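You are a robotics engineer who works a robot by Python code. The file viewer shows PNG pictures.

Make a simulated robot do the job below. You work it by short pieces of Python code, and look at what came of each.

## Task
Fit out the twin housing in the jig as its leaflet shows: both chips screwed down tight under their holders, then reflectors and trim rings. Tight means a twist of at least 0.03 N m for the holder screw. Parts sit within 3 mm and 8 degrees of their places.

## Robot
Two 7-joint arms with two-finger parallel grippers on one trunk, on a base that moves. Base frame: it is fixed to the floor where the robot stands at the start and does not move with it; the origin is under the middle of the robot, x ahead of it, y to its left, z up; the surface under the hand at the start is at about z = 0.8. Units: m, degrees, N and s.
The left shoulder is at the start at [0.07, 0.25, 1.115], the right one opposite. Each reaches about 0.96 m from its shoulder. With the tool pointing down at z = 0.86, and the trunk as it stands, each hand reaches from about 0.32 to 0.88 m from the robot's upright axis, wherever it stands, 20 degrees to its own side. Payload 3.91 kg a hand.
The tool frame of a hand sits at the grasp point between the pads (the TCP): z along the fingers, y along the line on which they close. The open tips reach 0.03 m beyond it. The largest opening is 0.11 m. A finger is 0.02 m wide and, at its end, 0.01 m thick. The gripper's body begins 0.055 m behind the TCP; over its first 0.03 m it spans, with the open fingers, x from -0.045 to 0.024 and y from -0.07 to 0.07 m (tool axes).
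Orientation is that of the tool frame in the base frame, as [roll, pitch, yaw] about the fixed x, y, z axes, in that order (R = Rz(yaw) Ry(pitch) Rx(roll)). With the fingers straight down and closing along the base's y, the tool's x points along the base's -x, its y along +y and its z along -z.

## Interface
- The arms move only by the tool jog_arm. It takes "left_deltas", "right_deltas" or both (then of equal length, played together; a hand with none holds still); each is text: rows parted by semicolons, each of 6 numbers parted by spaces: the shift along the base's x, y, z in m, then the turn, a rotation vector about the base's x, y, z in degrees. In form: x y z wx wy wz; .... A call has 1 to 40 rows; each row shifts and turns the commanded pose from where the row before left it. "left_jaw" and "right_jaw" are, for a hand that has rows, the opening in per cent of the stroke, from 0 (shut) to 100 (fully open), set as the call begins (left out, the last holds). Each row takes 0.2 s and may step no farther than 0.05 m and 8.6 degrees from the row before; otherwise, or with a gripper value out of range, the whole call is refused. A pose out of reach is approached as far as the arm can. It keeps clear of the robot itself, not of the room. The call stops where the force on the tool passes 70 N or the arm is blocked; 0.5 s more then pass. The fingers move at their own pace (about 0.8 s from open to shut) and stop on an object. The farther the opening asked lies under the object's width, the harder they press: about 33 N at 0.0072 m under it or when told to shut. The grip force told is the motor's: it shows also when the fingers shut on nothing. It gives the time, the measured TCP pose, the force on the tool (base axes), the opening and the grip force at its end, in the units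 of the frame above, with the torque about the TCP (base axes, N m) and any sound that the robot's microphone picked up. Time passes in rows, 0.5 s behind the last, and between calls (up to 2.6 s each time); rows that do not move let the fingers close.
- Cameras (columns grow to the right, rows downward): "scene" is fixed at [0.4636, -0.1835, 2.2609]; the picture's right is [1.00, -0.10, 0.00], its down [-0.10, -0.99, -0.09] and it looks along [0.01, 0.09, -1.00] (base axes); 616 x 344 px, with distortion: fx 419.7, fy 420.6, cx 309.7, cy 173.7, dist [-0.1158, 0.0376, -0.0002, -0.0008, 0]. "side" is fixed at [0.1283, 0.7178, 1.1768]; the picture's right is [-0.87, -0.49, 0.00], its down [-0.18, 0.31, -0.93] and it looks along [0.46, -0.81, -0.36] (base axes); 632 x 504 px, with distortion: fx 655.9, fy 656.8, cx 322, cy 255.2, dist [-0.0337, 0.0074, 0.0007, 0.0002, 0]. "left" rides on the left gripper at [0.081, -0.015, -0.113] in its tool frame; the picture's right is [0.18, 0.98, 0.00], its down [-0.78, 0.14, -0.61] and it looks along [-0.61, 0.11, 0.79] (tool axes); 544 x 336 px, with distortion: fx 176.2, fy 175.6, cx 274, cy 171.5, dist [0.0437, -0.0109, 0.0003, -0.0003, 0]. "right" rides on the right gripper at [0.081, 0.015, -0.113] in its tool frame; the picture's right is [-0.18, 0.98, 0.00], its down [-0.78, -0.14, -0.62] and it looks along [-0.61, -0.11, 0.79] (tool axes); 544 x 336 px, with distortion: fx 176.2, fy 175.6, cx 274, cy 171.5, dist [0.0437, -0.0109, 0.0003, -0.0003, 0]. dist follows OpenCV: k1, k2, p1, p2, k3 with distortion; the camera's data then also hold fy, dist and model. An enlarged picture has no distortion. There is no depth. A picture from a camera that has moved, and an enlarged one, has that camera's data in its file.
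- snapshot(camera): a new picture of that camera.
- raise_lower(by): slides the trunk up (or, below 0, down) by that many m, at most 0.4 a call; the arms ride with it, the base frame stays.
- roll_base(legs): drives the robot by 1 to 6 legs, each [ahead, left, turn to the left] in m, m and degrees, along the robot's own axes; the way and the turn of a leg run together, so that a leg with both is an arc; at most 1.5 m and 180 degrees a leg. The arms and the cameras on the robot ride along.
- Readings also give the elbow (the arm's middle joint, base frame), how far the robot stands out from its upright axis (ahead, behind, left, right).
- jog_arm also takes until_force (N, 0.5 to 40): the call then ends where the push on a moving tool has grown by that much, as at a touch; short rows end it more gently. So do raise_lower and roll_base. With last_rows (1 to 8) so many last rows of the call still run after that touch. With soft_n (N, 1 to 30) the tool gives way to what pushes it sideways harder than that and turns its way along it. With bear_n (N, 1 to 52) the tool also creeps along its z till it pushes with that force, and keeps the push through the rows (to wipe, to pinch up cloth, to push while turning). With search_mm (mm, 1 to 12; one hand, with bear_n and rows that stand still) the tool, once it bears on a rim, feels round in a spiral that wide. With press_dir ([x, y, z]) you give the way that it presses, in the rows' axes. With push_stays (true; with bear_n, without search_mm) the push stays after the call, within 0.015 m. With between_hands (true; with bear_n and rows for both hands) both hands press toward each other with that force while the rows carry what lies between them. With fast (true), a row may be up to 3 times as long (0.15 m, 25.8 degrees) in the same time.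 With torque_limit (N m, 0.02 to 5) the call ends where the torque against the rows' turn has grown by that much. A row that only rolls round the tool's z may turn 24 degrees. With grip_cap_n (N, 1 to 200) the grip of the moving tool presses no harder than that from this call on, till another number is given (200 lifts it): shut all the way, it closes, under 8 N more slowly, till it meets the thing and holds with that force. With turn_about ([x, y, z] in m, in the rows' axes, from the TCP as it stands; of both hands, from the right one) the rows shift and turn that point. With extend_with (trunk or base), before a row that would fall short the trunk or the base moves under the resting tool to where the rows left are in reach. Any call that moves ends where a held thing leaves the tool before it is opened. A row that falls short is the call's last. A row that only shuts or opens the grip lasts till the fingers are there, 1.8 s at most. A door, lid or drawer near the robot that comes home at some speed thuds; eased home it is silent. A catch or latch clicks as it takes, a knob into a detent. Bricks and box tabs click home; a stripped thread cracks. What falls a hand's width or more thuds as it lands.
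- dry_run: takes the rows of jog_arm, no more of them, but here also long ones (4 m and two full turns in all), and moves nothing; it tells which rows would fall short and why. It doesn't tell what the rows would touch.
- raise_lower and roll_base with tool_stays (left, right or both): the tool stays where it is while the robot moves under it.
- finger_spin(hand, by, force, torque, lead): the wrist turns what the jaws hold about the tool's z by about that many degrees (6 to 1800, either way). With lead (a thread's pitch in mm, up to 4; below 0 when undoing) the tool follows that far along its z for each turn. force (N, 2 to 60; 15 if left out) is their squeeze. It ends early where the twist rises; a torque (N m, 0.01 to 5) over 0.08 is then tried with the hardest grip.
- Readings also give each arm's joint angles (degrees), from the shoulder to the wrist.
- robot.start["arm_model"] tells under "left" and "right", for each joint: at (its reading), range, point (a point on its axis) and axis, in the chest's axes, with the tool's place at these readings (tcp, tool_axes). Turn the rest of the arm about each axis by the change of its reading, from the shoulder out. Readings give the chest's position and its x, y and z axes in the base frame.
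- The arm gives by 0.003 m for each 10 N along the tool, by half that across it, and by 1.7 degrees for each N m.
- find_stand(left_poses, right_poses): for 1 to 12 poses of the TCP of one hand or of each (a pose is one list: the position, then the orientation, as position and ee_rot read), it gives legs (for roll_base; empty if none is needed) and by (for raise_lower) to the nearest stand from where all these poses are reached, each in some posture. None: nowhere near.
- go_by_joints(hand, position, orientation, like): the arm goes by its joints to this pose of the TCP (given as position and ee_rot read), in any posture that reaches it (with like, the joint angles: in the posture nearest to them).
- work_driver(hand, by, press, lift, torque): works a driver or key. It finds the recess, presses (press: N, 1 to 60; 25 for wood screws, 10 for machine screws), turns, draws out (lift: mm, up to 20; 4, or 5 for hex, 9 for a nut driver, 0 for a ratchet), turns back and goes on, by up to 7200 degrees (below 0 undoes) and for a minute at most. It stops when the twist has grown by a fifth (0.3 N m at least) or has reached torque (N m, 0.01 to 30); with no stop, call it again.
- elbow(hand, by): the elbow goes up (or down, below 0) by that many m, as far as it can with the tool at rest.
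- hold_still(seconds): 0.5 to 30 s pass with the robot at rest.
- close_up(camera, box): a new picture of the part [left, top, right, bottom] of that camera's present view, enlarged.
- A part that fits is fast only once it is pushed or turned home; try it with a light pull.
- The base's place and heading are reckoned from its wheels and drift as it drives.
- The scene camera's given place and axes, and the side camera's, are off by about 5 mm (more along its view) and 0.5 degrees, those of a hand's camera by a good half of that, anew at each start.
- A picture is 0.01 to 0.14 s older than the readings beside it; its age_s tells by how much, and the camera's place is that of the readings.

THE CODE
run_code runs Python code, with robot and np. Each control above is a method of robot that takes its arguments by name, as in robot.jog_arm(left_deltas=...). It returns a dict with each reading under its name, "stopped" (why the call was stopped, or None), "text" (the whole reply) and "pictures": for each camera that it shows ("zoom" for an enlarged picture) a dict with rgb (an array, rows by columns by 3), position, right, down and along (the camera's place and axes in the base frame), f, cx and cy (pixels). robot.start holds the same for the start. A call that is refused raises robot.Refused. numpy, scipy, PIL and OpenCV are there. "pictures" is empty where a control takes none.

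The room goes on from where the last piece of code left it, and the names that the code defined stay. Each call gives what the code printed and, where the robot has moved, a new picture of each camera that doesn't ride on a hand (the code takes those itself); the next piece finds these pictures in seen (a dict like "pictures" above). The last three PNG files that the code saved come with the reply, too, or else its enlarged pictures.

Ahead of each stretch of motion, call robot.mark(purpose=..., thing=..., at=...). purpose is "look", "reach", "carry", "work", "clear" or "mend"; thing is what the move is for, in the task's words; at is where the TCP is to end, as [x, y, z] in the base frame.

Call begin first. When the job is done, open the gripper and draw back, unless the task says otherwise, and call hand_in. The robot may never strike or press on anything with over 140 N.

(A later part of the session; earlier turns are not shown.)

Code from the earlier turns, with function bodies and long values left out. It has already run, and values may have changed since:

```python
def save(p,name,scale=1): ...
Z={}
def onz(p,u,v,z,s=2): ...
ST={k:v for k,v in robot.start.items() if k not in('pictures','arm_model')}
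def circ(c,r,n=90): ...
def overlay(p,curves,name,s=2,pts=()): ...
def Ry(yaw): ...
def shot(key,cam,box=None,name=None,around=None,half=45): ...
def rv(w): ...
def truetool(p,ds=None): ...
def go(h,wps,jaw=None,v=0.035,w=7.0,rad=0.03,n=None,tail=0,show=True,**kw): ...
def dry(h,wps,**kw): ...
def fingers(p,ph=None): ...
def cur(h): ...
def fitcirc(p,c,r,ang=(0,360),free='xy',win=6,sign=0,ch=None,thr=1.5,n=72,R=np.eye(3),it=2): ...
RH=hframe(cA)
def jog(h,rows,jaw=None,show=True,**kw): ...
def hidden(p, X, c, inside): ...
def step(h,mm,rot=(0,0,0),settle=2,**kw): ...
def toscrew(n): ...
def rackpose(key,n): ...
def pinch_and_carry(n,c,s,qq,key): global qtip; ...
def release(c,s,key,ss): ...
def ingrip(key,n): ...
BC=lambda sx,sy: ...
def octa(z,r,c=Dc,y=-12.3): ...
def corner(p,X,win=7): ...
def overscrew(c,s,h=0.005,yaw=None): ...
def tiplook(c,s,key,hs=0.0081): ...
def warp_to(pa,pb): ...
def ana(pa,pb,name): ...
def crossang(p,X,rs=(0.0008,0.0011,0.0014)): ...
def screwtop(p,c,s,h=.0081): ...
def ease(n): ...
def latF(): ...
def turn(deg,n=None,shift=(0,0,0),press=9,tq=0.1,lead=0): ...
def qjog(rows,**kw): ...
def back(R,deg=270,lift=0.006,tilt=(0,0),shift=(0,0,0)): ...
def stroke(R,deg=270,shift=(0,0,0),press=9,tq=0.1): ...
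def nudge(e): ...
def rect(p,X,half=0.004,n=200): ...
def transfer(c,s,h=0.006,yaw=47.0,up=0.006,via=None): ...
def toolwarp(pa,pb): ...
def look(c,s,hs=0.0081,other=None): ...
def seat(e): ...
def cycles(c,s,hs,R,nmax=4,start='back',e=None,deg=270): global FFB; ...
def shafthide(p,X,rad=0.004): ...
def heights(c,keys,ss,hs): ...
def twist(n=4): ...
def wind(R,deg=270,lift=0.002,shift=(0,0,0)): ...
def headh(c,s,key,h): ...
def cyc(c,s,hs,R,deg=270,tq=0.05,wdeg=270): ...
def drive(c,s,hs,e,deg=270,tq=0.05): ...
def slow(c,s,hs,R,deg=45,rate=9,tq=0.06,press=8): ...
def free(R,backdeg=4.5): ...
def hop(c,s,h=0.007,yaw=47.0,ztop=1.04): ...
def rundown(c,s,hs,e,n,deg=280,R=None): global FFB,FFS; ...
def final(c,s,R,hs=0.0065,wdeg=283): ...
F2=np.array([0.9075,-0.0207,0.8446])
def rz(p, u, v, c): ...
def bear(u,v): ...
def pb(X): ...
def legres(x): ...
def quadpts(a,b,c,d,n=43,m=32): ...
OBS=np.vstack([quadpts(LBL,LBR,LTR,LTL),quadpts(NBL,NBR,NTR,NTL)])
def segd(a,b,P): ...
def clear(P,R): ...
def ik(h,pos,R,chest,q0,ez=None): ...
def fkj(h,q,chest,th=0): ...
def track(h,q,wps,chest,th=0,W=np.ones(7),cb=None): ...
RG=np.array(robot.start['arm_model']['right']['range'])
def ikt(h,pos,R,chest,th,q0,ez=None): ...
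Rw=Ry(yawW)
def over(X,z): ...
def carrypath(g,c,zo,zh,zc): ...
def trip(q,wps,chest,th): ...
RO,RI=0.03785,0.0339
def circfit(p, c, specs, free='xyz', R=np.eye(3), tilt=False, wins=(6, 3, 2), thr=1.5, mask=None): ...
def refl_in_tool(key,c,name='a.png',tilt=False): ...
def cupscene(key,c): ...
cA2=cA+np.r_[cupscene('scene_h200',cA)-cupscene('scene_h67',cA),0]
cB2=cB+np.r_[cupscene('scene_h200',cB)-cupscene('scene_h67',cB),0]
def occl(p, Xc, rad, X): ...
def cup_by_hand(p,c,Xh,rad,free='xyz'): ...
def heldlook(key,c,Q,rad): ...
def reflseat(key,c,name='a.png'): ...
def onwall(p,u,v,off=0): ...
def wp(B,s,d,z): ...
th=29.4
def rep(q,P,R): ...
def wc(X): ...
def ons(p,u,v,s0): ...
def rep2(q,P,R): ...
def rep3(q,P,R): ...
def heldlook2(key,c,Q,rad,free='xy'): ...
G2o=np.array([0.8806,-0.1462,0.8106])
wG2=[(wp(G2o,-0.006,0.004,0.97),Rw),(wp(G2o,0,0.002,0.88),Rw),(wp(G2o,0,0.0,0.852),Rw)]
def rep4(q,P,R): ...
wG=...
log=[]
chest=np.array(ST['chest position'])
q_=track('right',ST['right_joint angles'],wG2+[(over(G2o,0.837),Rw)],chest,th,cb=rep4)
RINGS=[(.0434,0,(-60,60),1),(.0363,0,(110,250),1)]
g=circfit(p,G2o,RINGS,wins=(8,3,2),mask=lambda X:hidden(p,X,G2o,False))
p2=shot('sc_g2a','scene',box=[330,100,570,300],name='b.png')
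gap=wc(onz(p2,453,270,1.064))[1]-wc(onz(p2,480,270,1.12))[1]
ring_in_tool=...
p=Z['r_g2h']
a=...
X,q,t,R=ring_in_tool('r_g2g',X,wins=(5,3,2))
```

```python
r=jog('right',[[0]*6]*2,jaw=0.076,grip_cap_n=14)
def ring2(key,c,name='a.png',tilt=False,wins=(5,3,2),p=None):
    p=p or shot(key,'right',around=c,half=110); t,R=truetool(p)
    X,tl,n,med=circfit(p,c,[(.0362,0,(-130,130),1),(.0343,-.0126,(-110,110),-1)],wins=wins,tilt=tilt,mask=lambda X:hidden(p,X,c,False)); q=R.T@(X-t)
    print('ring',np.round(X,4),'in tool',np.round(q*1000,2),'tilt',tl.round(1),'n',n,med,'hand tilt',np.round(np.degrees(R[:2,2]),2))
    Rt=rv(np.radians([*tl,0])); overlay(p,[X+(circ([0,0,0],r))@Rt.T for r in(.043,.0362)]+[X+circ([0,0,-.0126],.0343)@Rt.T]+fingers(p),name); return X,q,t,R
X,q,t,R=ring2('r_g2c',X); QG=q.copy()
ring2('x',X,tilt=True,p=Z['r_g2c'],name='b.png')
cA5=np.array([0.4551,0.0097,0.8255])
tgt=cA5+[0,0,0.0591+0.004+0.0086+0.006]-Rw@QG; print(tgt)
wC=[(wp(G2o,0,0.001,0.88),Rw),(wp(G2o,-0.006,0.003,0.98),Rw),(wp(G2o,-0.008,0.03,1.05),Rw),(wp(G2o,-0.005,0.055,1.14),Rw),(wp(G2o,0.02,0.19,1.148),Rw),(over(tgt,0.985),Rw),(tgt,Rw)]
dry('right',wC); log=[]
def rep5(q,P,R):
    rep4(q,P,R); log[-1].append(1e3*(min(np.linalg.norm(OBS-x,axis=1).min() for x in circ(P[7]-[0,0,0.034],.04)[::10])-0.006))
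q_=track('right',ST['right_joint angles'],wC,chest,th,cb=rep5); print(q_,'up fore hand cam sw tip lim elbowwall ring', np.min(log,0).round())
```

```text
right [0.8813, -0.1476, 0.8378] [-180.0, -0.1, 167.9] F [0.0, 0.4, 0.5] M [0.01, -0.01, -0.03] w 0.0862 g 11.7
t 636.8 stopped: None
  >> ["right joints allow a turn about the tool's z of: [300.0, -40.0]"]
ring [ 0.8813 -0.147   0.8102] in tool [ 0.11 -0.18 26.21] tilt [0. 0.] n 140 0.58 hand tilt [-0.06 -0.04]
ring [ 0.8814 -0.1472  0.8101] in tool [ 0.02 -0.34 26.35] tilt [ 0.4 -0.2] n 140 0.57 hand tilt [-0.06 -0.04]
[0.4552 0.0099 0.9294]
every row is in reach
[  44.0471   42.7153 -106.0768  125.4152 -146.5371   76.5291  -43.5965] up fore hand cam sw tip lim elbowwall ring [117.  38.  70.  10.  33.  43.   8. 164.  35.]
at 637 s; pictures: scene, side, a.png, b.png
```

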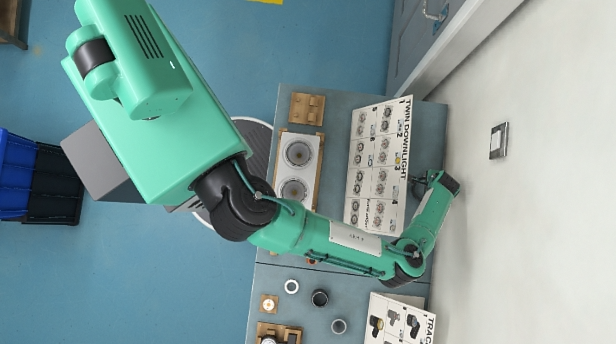

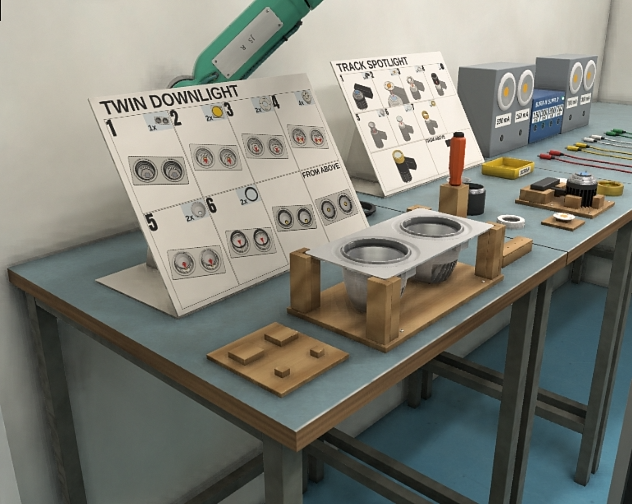

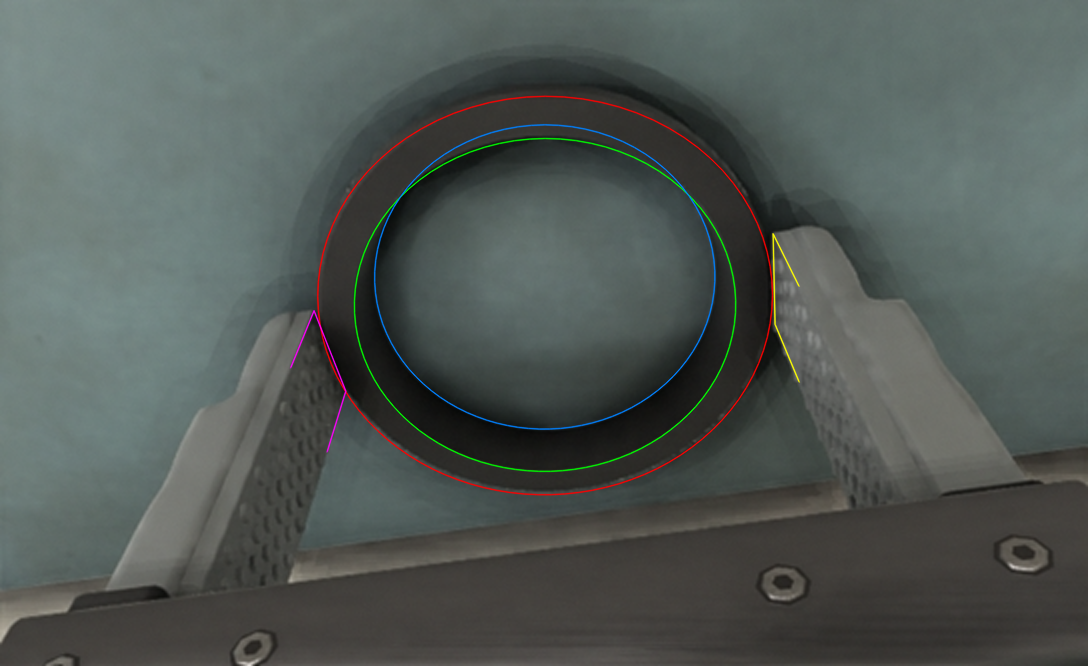

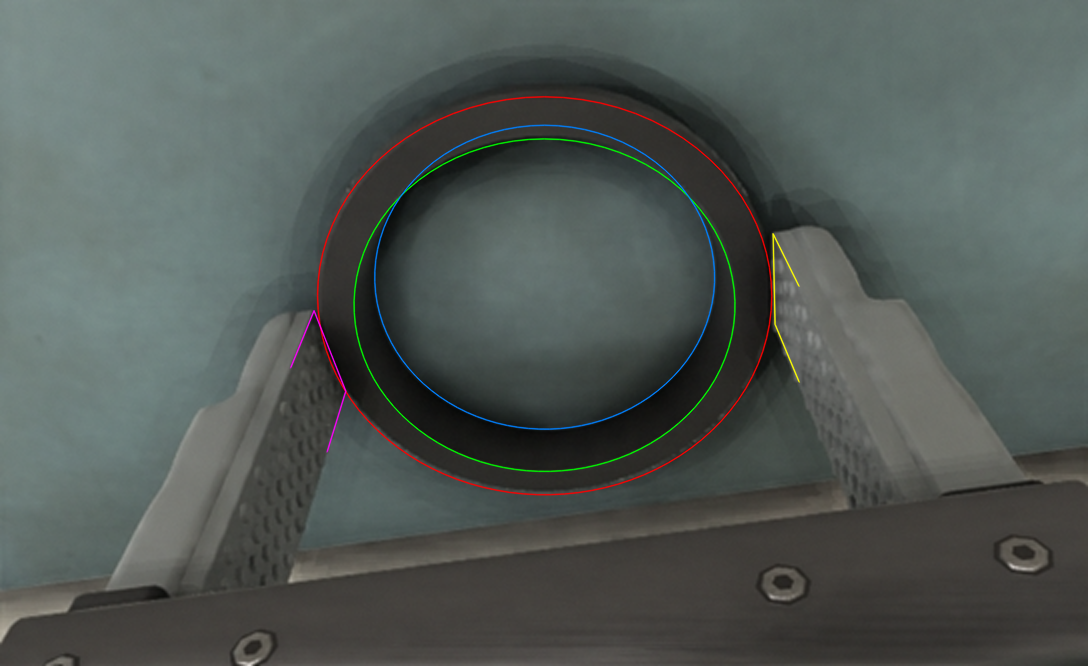

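```python
robot.mark(purpose='carry',thing='trim ring',at=[float(x) for x in tgt-[0,0,0.0146]])
r=go('right',wC,v=0.032,tail=1)
t,R=cur('right')
X,q,t,R=ring2('r_g2a1',t+R@QG,name='b.png'); p=Z['r_g2a1']; save(p,'a.png',2)
ps=shot('sd_g2a','side',box=[325,215,430,299],name='c.png')
```

```text
right [0.4561, 0.0095, 0.9314] [-180.0, -0.2, 168.5] F [0.3, 0.2, 0.0] M [0.04, 0.04, 0.01] w 0.0862 g 12.0
t 643.5 stopped: None
  >> ["right joints allow a turn about the tool's z of: [250.0, -160.0]"]
true [0.456  0.0094 0.9302] err mm [ 0.71 -0.44  0.75] deg [0.01 0.11 0.32]
ring [0.4562 0.0084 0.9023] in tool [-0.99 -0.32 27.34] tilt [0. 0.] n 113 0.9 hand tilt [ 0.03 -0.04]
at 644 s; pictures: scene, side, b.png, a.png, c.png
```

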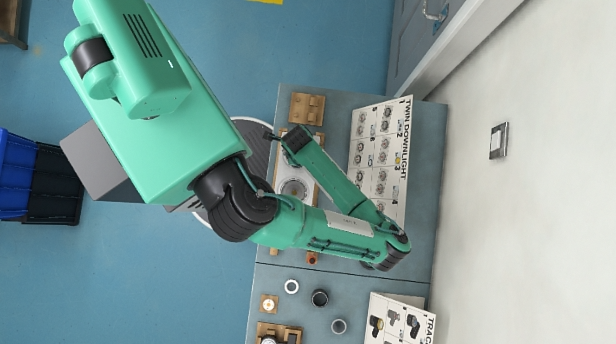

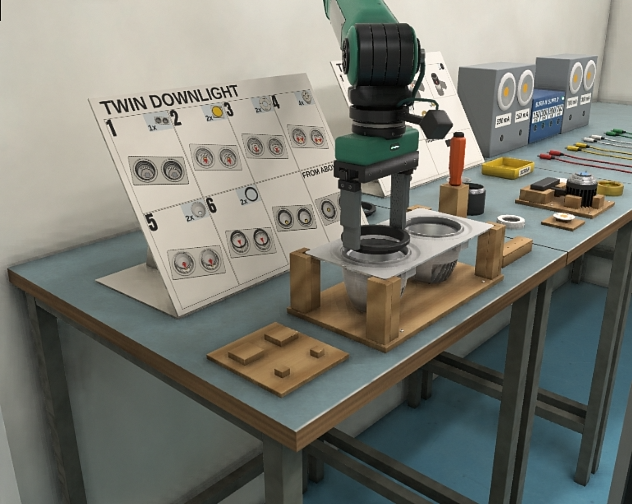

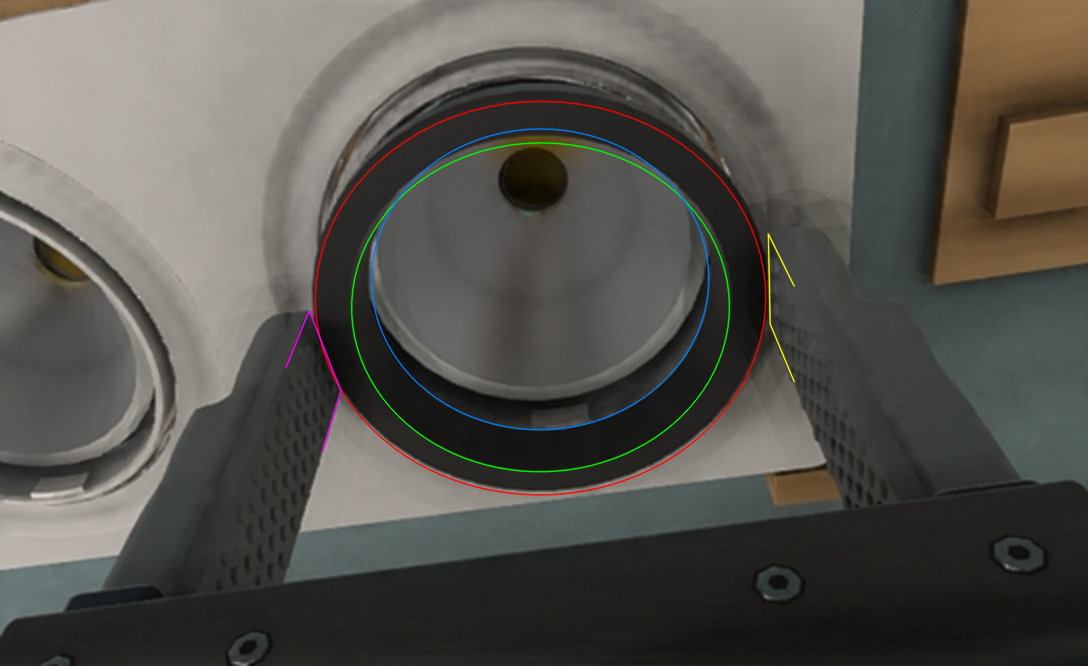

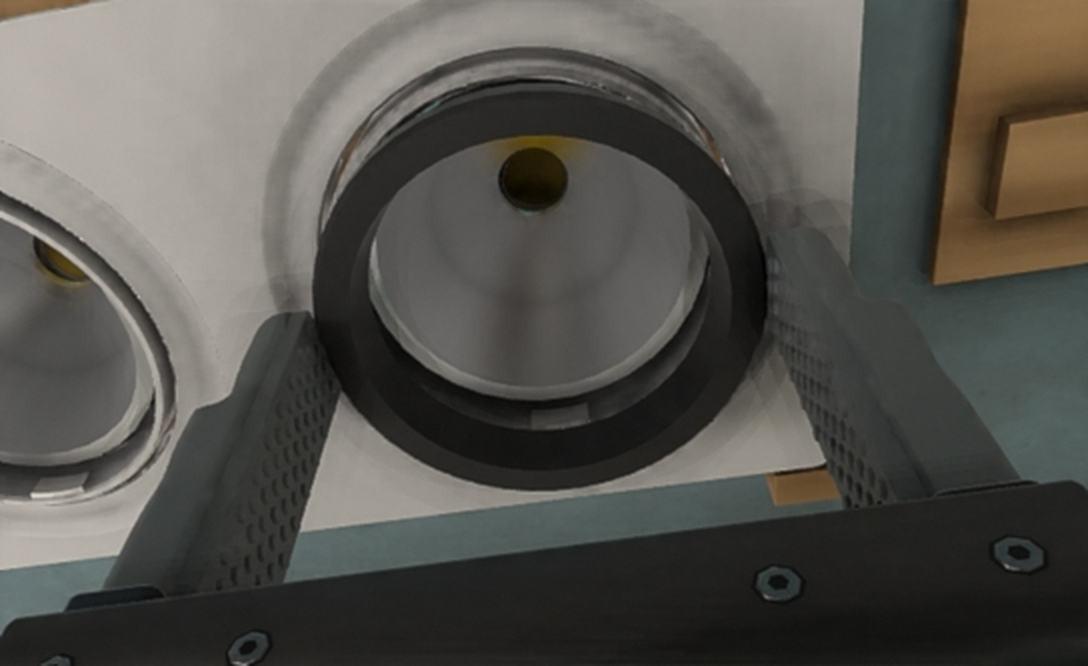

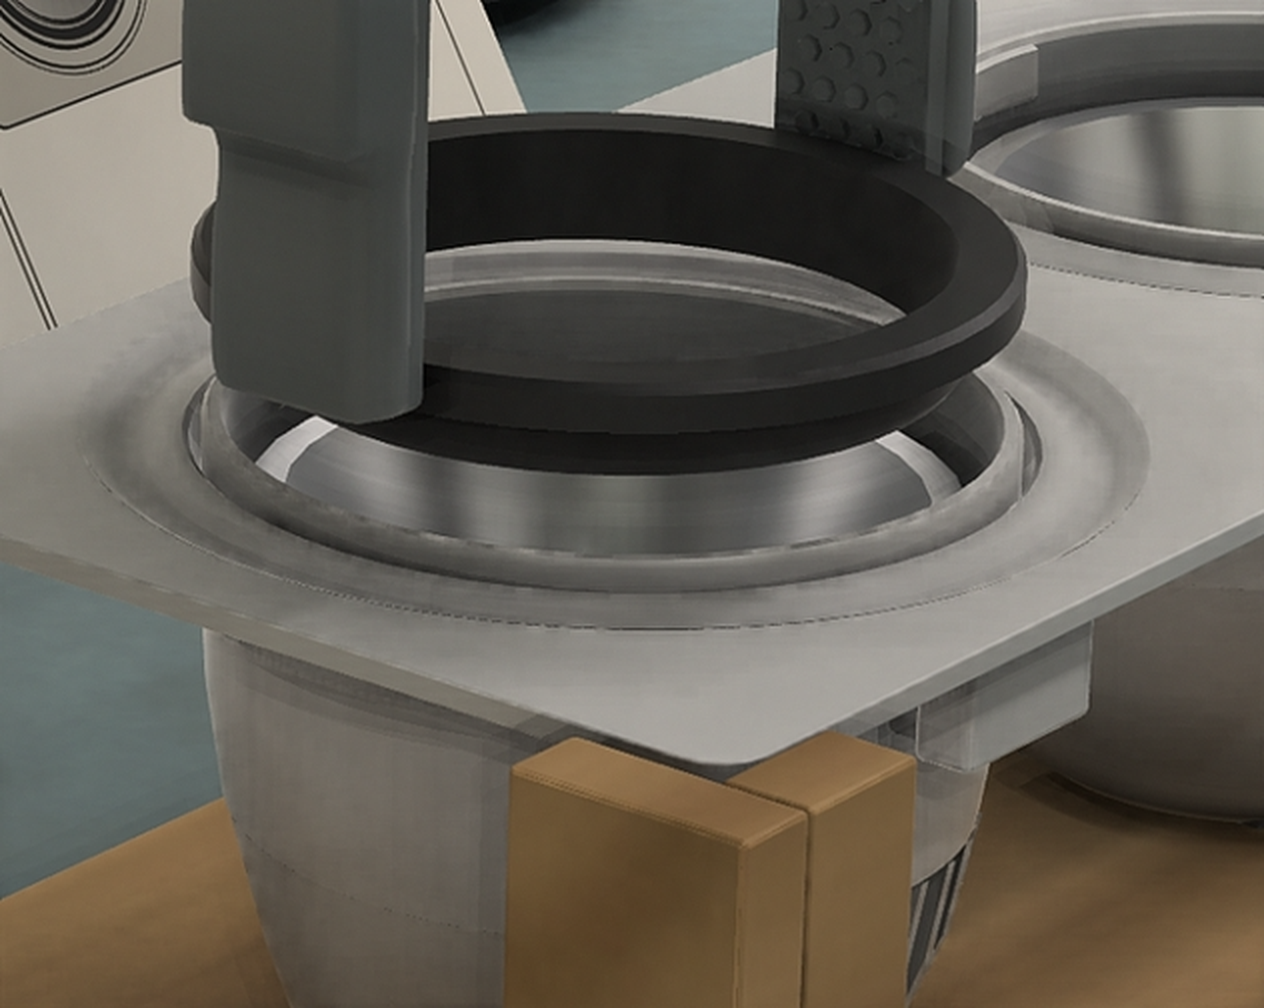

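```python
RSP=[(.0362,0,(130,230),-1),(.0425,0,(-50,50),1),(.0343,-.0126,(-55,55),-1)]
def ringheld(p,c,Q,name='a.png'):
    t,R=truetool(p); X0=t+R@Q
    g=circfit(p,X0,RSP,wins=(5,3,2),mask=lambda X:hidden(p,X,X0,False)); Xh=g[0]; print('ring in tool',np.round(R.T@(Xh-t)*1000,2),g[2:])
    a=circfit(p,c,[(.04505,.0564,(105,255),1),(RO,.0498,(-45,45),-1),(.009,.0064,(0,360),1)],free='xy',wins=(6,3,2),thr=2,mask=lambda X:hidden(p,X,c,False))
    a2=circfit(p,a[0],[(.04505,.0564,(105,255),1),(RO,.0498,(-45,45),-1),(.009,.0064,(0,360),1)],free='xyz',wins=(3,2),thr=2,mask=lambda X:hidden(p,X,c,False))
    e=Xh-a[0]-[0,0,.0591]; e2=Xh-a2[0]-[0,0,.0591]; print('cup',a,a2,'\nheld-rim',np.round(RH.T@e*1000,2),np.round(RH.T@e2*1000,2),'tilt',np.round(np.degrees(R[:2,2]),2))
    overlay(p,[circ(a2[0]+[0,0,.0564],.04505),circ(a2[0]+[0,0,.0498],RO),circ(a2[0]+[0,0,.0064],.009),circ(Xh,.0425),circ(Xh,.0362),circ(Xh-[0,0,.0126],.0343)],name); return e,e2,Xh
e,e2,Xh=ringheld(p,cA5,QG)
Xs=cA2+[0,0,.0591]+e2
overlay(ps,[circ(cA2+[0,0,.0591],.043),circ(Xs,.0425),circ(Xs-[0,0,.0045],.0434),circ(Xs-[0,0,.0126],.0343)],'b.png')
```

```text
ring in tool [ 0.72  0.   25.78] (103, 1.03)
cup (array([0.4544, 0.0075, 0.8255]), array([0., 0.]), 188, 0.54) (array([0.4546, 0.0074, 0.8248]), array([0., 0.]), 195, 0.41) 
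held-rim [-0.11  1.56 19.29] [-0.32  1.63 19.95] tilt [ 0.03 -0.04]
at 644 s; pictures: a.png, b.png
```

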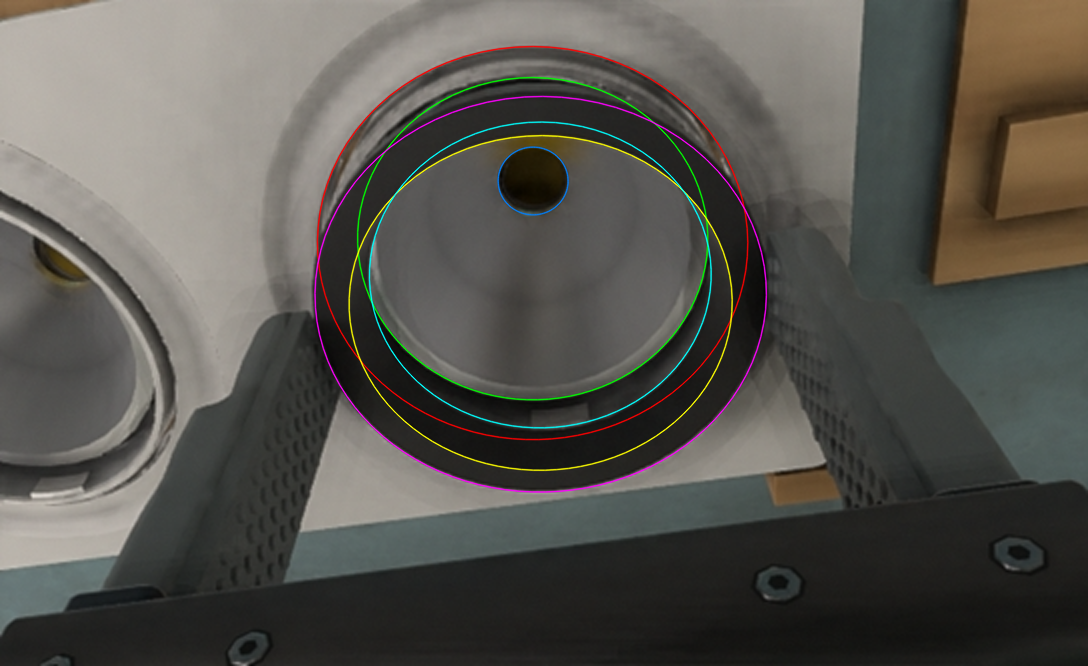

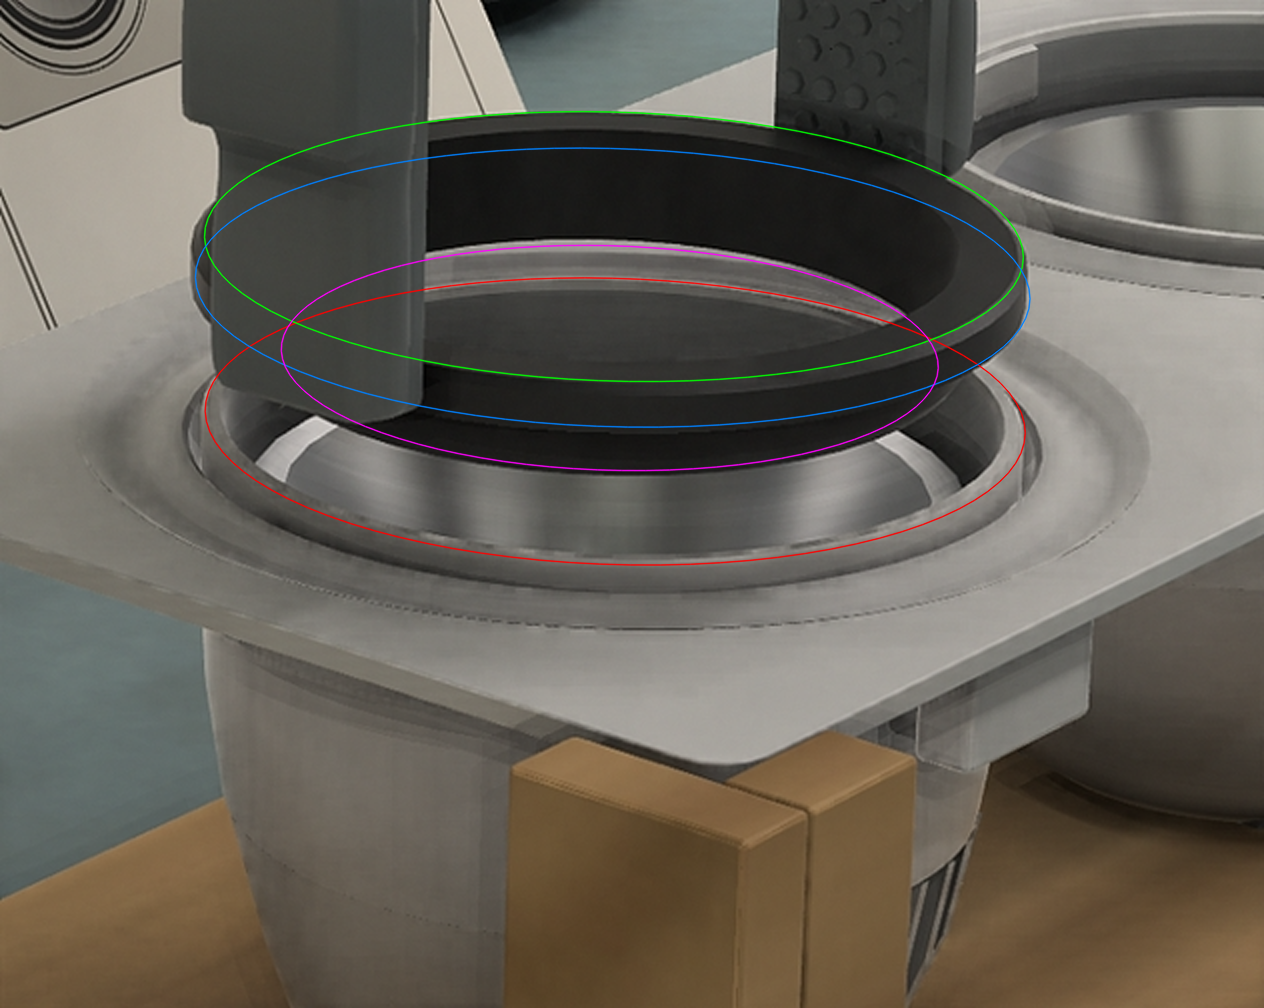

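```python
lat=RH@np.array([-0.1,-1.7,0])*1e-3
rows=[list(lat*0.5+[0,0,-0.0025])+[0,0,0],list(lat*0.5+[0,0,-0.003])+[0,0,0],[0,0,-0.003,0,0,0],[0,0,-0.002,0,0,0],[0,0,-0.0015,0,0,0]]+[[0,0,-0.001,0,0,0]]*7
r=jog('right',rows,until_force=4)
print([l for l in r['text'].split('\n') if 'sound' in l or 'stopped' in l or 'click' in l])
p=shot('r_g2a2','right',around=cA5+[0,0,0.06],half=110); e,e2,Xh=ringheld(p,a[0] if False else np.array([0.4546,0.0080,0.8250]),QG)
ps=shot('sd_g2a2','side',box=[325,215,430,299],name='c.png')
```

```text
right [0.4548, 0.0097, 0.9168] [179.9, -0.1, 168.5] F [2.6, 2.8, 0.1] M [0.0, -0.04, -0.02] w 0.0862 g 12.1
t 646.0 stopped: stopped in row 10 (right hand): the force on the tool changed by as much as was asked; the commanded pose now lies on the row's line, as far along as the tool got
  >> ["right joints allow a turn about the tool's z of: [250.0, -160.0]", 'heard: snap', "stopped in row 10 (right hand): the force on the tool changed by as much as was asked; the commanded pose now lies on the row's line, as far along as the tool got"]
["stopped in row 10 (right hand): the force on the tool changed by as much as was asked; the commanded pose now lies on the row's line, as far along as the tool got"]
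ring in tool [ 0.62 -0.12 26.09] (92, 0.5)
cup (array([0.4547, 0.009 , 0.825 ]), array([0., 0.]), 181, 0.9) (array([0.4553, 0.0088, 0.8228]), array([0., 0.]), 191, 0.8) 
held-rim [-0.42 -0.03  6.34] [-1.04  0.09  8.5 ] tilt [0.11 0.02]
at 646 s; pictures: scene, side, a.png, c.png
```

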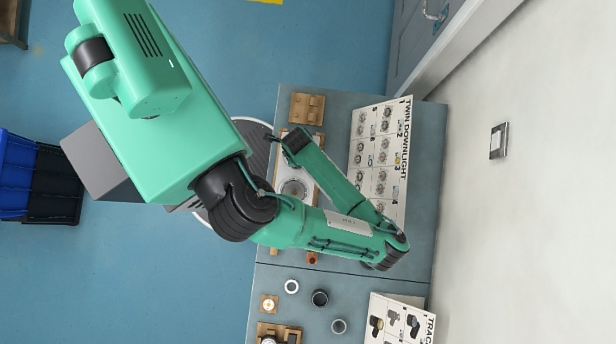

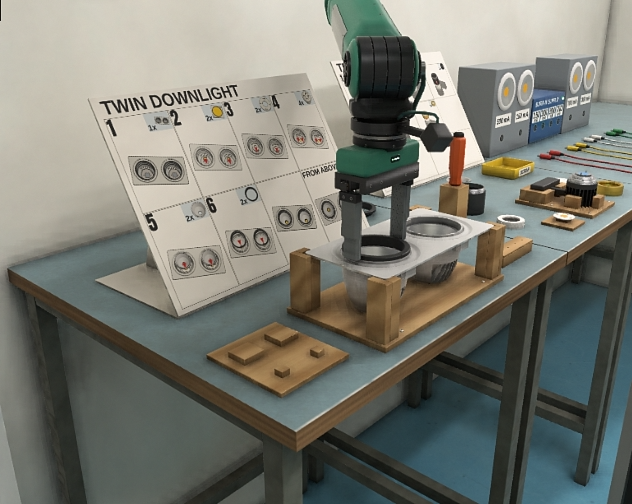

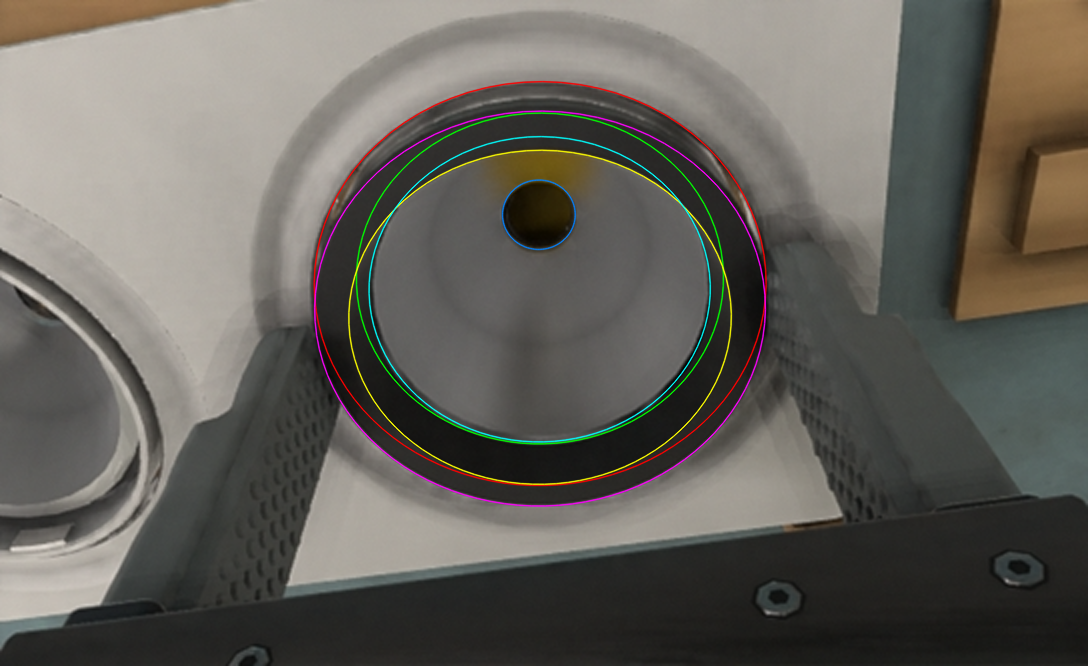

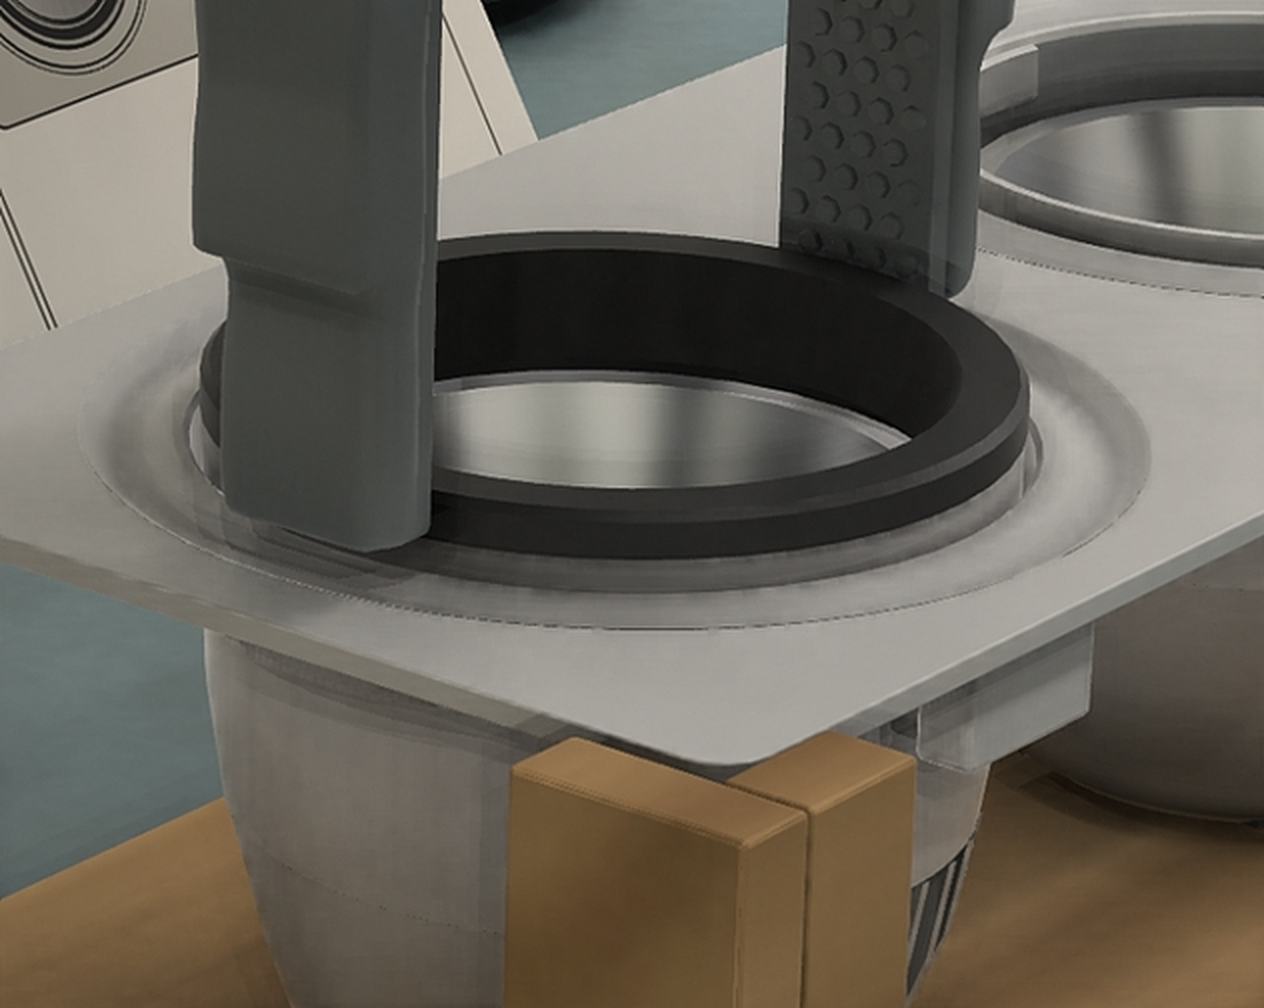

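```python
robot.mark(purpose='work',thing='trim ring',at=[float(x) for x in np.array(ST['right_position'])-[0,0,0.001]])
r=jog('right',[[0,0,-0.0008,0,0,0]]*5,until_force=7)
ps=shot('sd_g2a3','side',box=[325,215,430,299],name='c.png')
```

```text
right [0.4547, 0.0097, 0.9167] [179.8, 0.1, 168.4] F [1.5, 1.6, -1.0] M [0.06, -0.03, -0.01] w 0.0862 g 12.2
t 647.4 stopped: stopped in row 4 (right hand): the force on the tool changed by as much as was asked; the commanded pose now lies on the row's line, as far along as the tool got
  >> ["right joints allow a turn about the tool's z of: [250.0, -160.0]", "stopped in row 4 (right hand): the force on the tool changed by as much as was asked; the commanded pose now lies on the row's line, as far along as the tool got"]
at 647 s; pictures: scene, side, c.png
```

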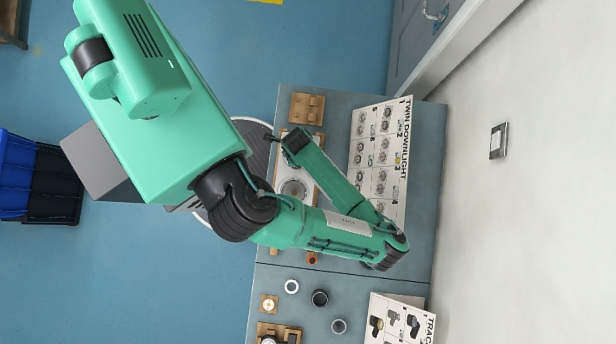

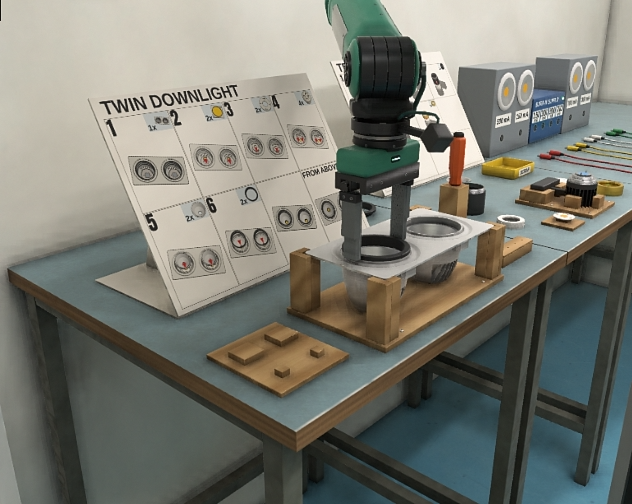

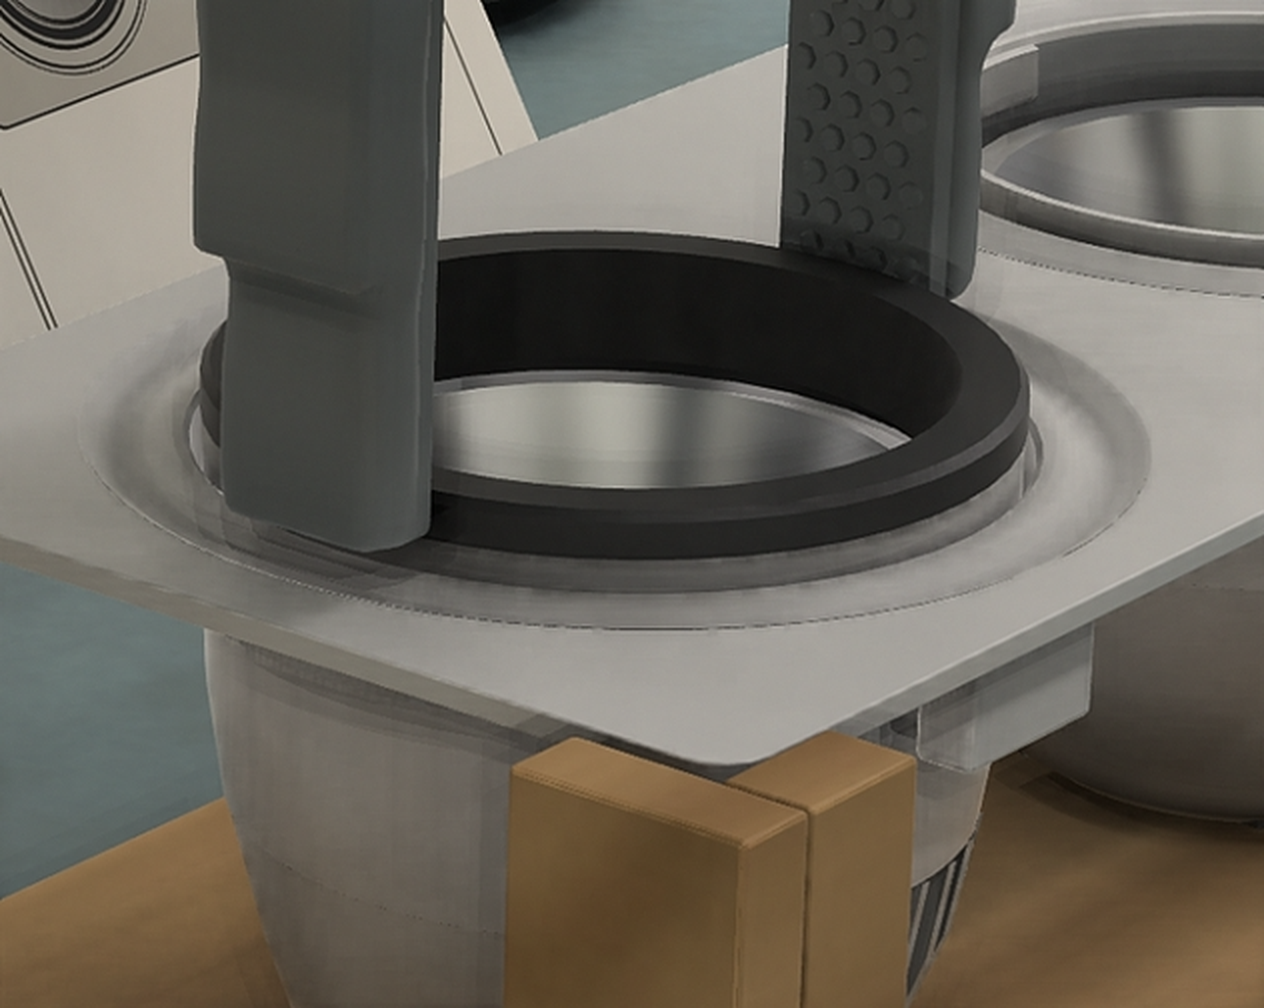

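```python
G1o=np.array([0.6694+0.0028,-0.3617+0.001,0.8106]); cB5=cB2+[0.0028,0.0013,0.0002]
DRV=np.array([[0.4653+0.003,-0.3356+0.001,z] for z in np.linspace(0.87,0.971,12)])
t,R=cur('right'); chest=np.array(ST['chest position'])
def rep6(q,P,R):
    rep5(q,P,R); cam=P[7]+R@[0.083,0.015,-0.118]
    log[-1].append(1e3*min(np.linalg.norm(DRV-cam,axis=1).min()-0.045,min(np.linalg.norm(DRV-(P[7]+R@[0,s_*0.055,z_]),axis=1).min() for s_ in(-1,0,1) for z_ in(0.03,-0.03,-0.08))-0.04))
    log[-1].append(np.minimum(q-RG[:,0],RG[:,1]-q).argmin()+1)
for yw,yb in((-40,-40),(-40,-12),(-50,-30),(-60,-40)):
    Rg=Ry(yw); Rb=Ry(yb)
    w1=[(over(t,0.95),Rw),(np.array([0.53,-0.20,0.975]),Ry((yw-12)/2)),(np.array([0.60,-0.355,0.96]),Rg),(over(G1o,0.90)-[0.004,0.004,0],Rg),(over(G1o,0.837),Rg)]
    tgtB=cB5+[0,0,0.0591+0.005+0.0086+0.006+0.026]
    w2=[(over(G1o,0.88)-[0.002,0.002,0],Rg),(np.array([0.60,-0.34,0.945]),Rg),(np.array([0.53,-0.22,0.96]),Ry((yw+yb)/2)),(over(tgtB,0.955),Rb),(tgtB-[0,0,0.014],Rb)]
    log=[]; q1=track('right',ST['right_joint angles'],w1,chest,th,cb=rep6); print(yw,yb,'up fore hand cam sw tip lim ew ring drv\n',np.min(log,0).round(),q1.round())
    log=[]; q2=track('right',q1,w2,chest,th,cb=rep6); print('  ',np.min(log,0).round(),q2.round(),log[int(np.argmin(np.array(log)[:,6]))][-1])
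print(RG)
```

```text
-40 -40 up fore hand cam sw tip lim ew ring drv
 [118.  40.   4.  33. 297.  23.  10. 188.  34.  26.   3.] [  42.   78. -111.   91. -113.   24.  -81.]
   [199.  41.  -4.  35. 338.  11.   2. 210.  26.  19.   3.] [  35.   59. -111.  131. -162.   68.  -17.] 5
-40 -12 up fore hand cam sw tip lim ew ring drv
 [118.  40.   4.  33. 297.  23.  10. 188.  34.  26.   3.] [  42.   78. -111.   91. -113.   24.  -81.]
   [197.  41.  -4.  35. 338.  11.   2. 207.  26.  23.   3.] [  36.   59. -113.  131. -162.   68.  -44.] 5
-50 -30 up fore hand cam sw tip lim ew ring drv
 [118.  40.  11.  19. 297.  20.  10. 188.  34.  23.   3.] [  41.   78. -109.   91. -113.   24.  -71.]
   [199.  41.   2.  22. 338.  11.   2. 209.  26.  19.   3.] [  35.   59. -111.  131. -162.   68.  -26.] 5
-60 -40 up fore hand cam sw tip lim ew ring drv
 [118.  40.  19.   6. 297.  19.  10. 189.  34.  20.   3.] [  40.   78. -108.   91. -114.   25.  -61.]
   [200.  41.   9.   9. 338.  10.   2. 211.  26.  16.   3.] [  34.   59. -110.  131. -162.   68.  -17.] 5
[[ -66.  170.]
 [ -23.  147.]
 [-147.  147.]
 [   2.  144.]
 [-164.  164.]
 [-115.  115.]
 [-172.  172.]]
at 647 s; pictures: none, as the robot has not moved
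```

```python
BOX=[((-.045,.024),(-.073,.073),(-.125,-.055)),((-.048,.048),(-.048,.048),(-.24,-.125)),((.02,.108),(-.005,.035),(-.15,-.09)),((-.012,.012),(-.066,.066),(-.055,.03))]
BASEPL=np.array([wp(F2,s,d,0.804) for s in np.linspace(-0.293,0.128,40) for d in np.linspace(0.08,0.27,10)])
def boxd(t,R,pts):
    L=(pts-t)@R; out=[]
    for b in BOX:
        lo=np.array([x[0] for x in b]); hi=np.array([x[1] for x in b]); out.append(np.linalg.norm(np.maximum(np.maximum(lo-L,L-hi),0),axis=1).min())
    return np.array(out)*1e3
OB2=np.vstack([OBS,BASEPL])+[0.003,0.001,0]
def rep7(q,P,R):
    log.append(list(boxd(P[7],R,OB2))+[boxd(P[7],R,DRV).min()-14,clear(P,R)['fore']*1e3,np.minimum(q-RG[:,0],RG[:,1]-q).min()])
for yw,yb in((-35,-25),(-45,-30),(-50,-30)):
    Rg=Ry(yw); Rb=Ry(yb)
    w1=[(over(t,0.95),Rw),(np.array([0.535,-0.20,0.98]),Ry((yw-12)/2)),(np.array([0.60,-0.365,0.965]),Rg),(over(G1o,0.90)-[0.004,0.004,0],Rg),(over(G1o,0.837),Rg)]
    w2=[(over(G1o,0.88)-[0.002,0.002,0],Rg),(np.array([0.60,-0.36,0.955]),Rg),(np.array([0.535,-0.22,0.97]),Ry((yw+yb)/2)),(over(tgtB,0.955),Rb),(tgtB-[0,0,0.014],Rb)]
    log=[]; q1=track('right',ST['right_joint angles'],w1,chest,th,cb=rep7); print(yw,yb,'body wrist cam fing drv fore lim\n',np.min(log,0).round(),q1.round())
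    log=[]; q2=track('right',q1,w2,chest,th,cb=rep7); print('  ',np.min(log,0).round(),q2.round())
Rg=Ry(-45); Rb=Ry(-30)
w1=[(over(t,0.95),Rw),(np.array([0.535,-0.20,0.98]),Ry(-28)),(np.array([0.60,-0.365,0.965]),Rg),(over(G1o,0.90)-[0.004,0.004,0],Rg),(over(G1o,0.837),Rg)]
w2=[(over(G1o,0.88)-[0.002,0.002,0],Rg),(np.array([0.60,-0.36,0.955]),Rg),(np.array([0.535,-0.22,0.97]),Ry(-37)),(over(tgtB,0.955),Rb),(tgtB-[0,0,0.014],Rb)]
dry('right',w1+w2,v=0.04)
```

```text
-35 -25 body wrist cam fing drv fore lim
 [14. 26. 29. 25. 39. 40.  9.] [  42.   78. -111.   91. -113.   24.  -86.]
   [13. 27. 31. 23. 33. 41.  2.] [  36.   59. -112.  131. -162.   68.  -31.]
-45 -30 body wrist cam fing drv fore lim
 [18. 21. 17. 25. 36. 40.  9.] [  42.   78. -110.   91. -113.   24.  -76.]
   [18. 21. 19. 21. 30. 41.  2.] [  36.   59. -112.  131. -162.   68.  -26.]
-50 -30 body wrist cam fing drv fore lim
 [21. 20. 10. 24. 34. 40.  9.] [  41.   78. -110.   91. -113.   24.  -71.]
   [20. 21. 12. 21. 29. 41.  2.] [  35.   59. -112.  131. -162.   68.  -26.]
every row is in reach
at 647 s; pictures: scene, side
```

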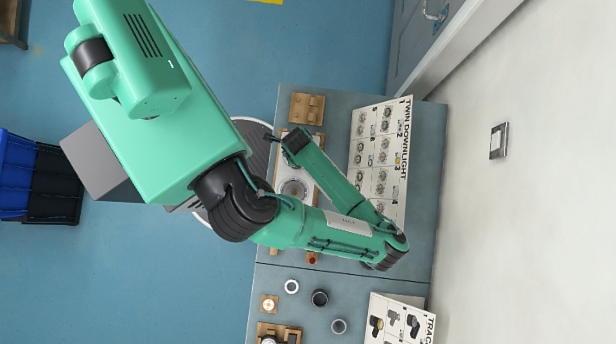

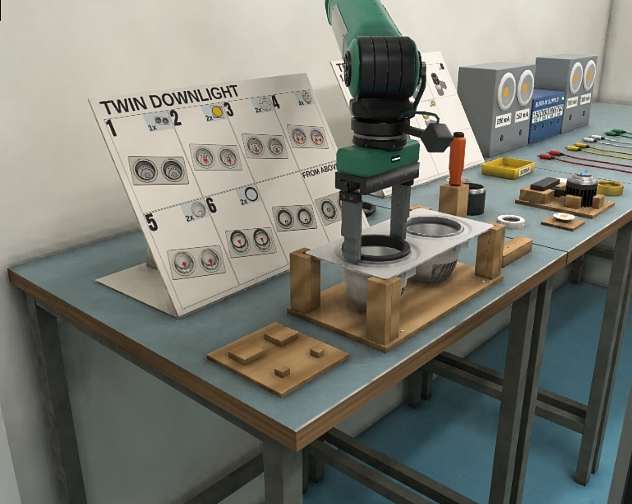

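```python
robot.mark(purpose='clear',thing='trim ring',at=[float(x) for x in over(t,0.95)])
r=jog('right',[[0]*6],jaw=0.100)
t,R=cur('right'); Rg=Ry(-40)
assert ST['right_grip_width']>0.096
robot.mark(purpose='reach',thing='trim ring',at=[float(x) for x in over(G1o,0.837)])
w1=[(over(t,0.955),Rw),(np.array([0.535,-0.20,0.985]),Ry(-26)),(np.array([0.60,-0.368,0.968]),Rg),(over(G1o,0.90)-[0.004,0.004,0],Rg),(over(G1o,0.852)-[0.001,0.001,0],Rg)]
r=go('right',w1,v=0.033,tail=1)
X,q,t,R=ring2('r_g1h',G1o,wins=(10,4,2)); print(ST['right_joint angles'],ST['right_elbow'])
ps=shot('sd_g1h','side',box=[325,195,475,315],name='b.png')
```

```text
right [0.454, 0.0081, 0.9171] [179.8, 0.1, 168.4] F [-1.1, 0.3, 1.1] M [0.01, -0.02, -0.01] w 0.1 g 0.1
t 648.1 stopped: None
  >> ["right joints allow a turn about the tool's z of: [250.0, -160.0]"]
right [0.6705, -0.3618, 0.8512] [-179.9, -0.1, 140.1] F [0.4, 0.0, 0.8] M [0.0, 0.0, -0.02] w 0.1 g 0.0
t 653.2 stopped: None
  >> ["right joints allow a turn about the tool's z of: [250.0, -90.0]"]
true [ 0.6705 -0.3615  0.8502] err mm [-0.69  0.15 -1.77] deg [0.   0.14 0.14]
ring [ 0.671  -0.3608  0.8111] in tool [-0.34  1.17 39.05] tilt [0. 0.] n 148 0.73 hand tilt [-0.15  0.03]
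[37.4, 79.9, -104.0, 92.6, -114.0, 26.0, -81.8] [0.5711, -0.4836, 1.3781]
at 653 s; pictures: scene, side, a.png, b.png
```

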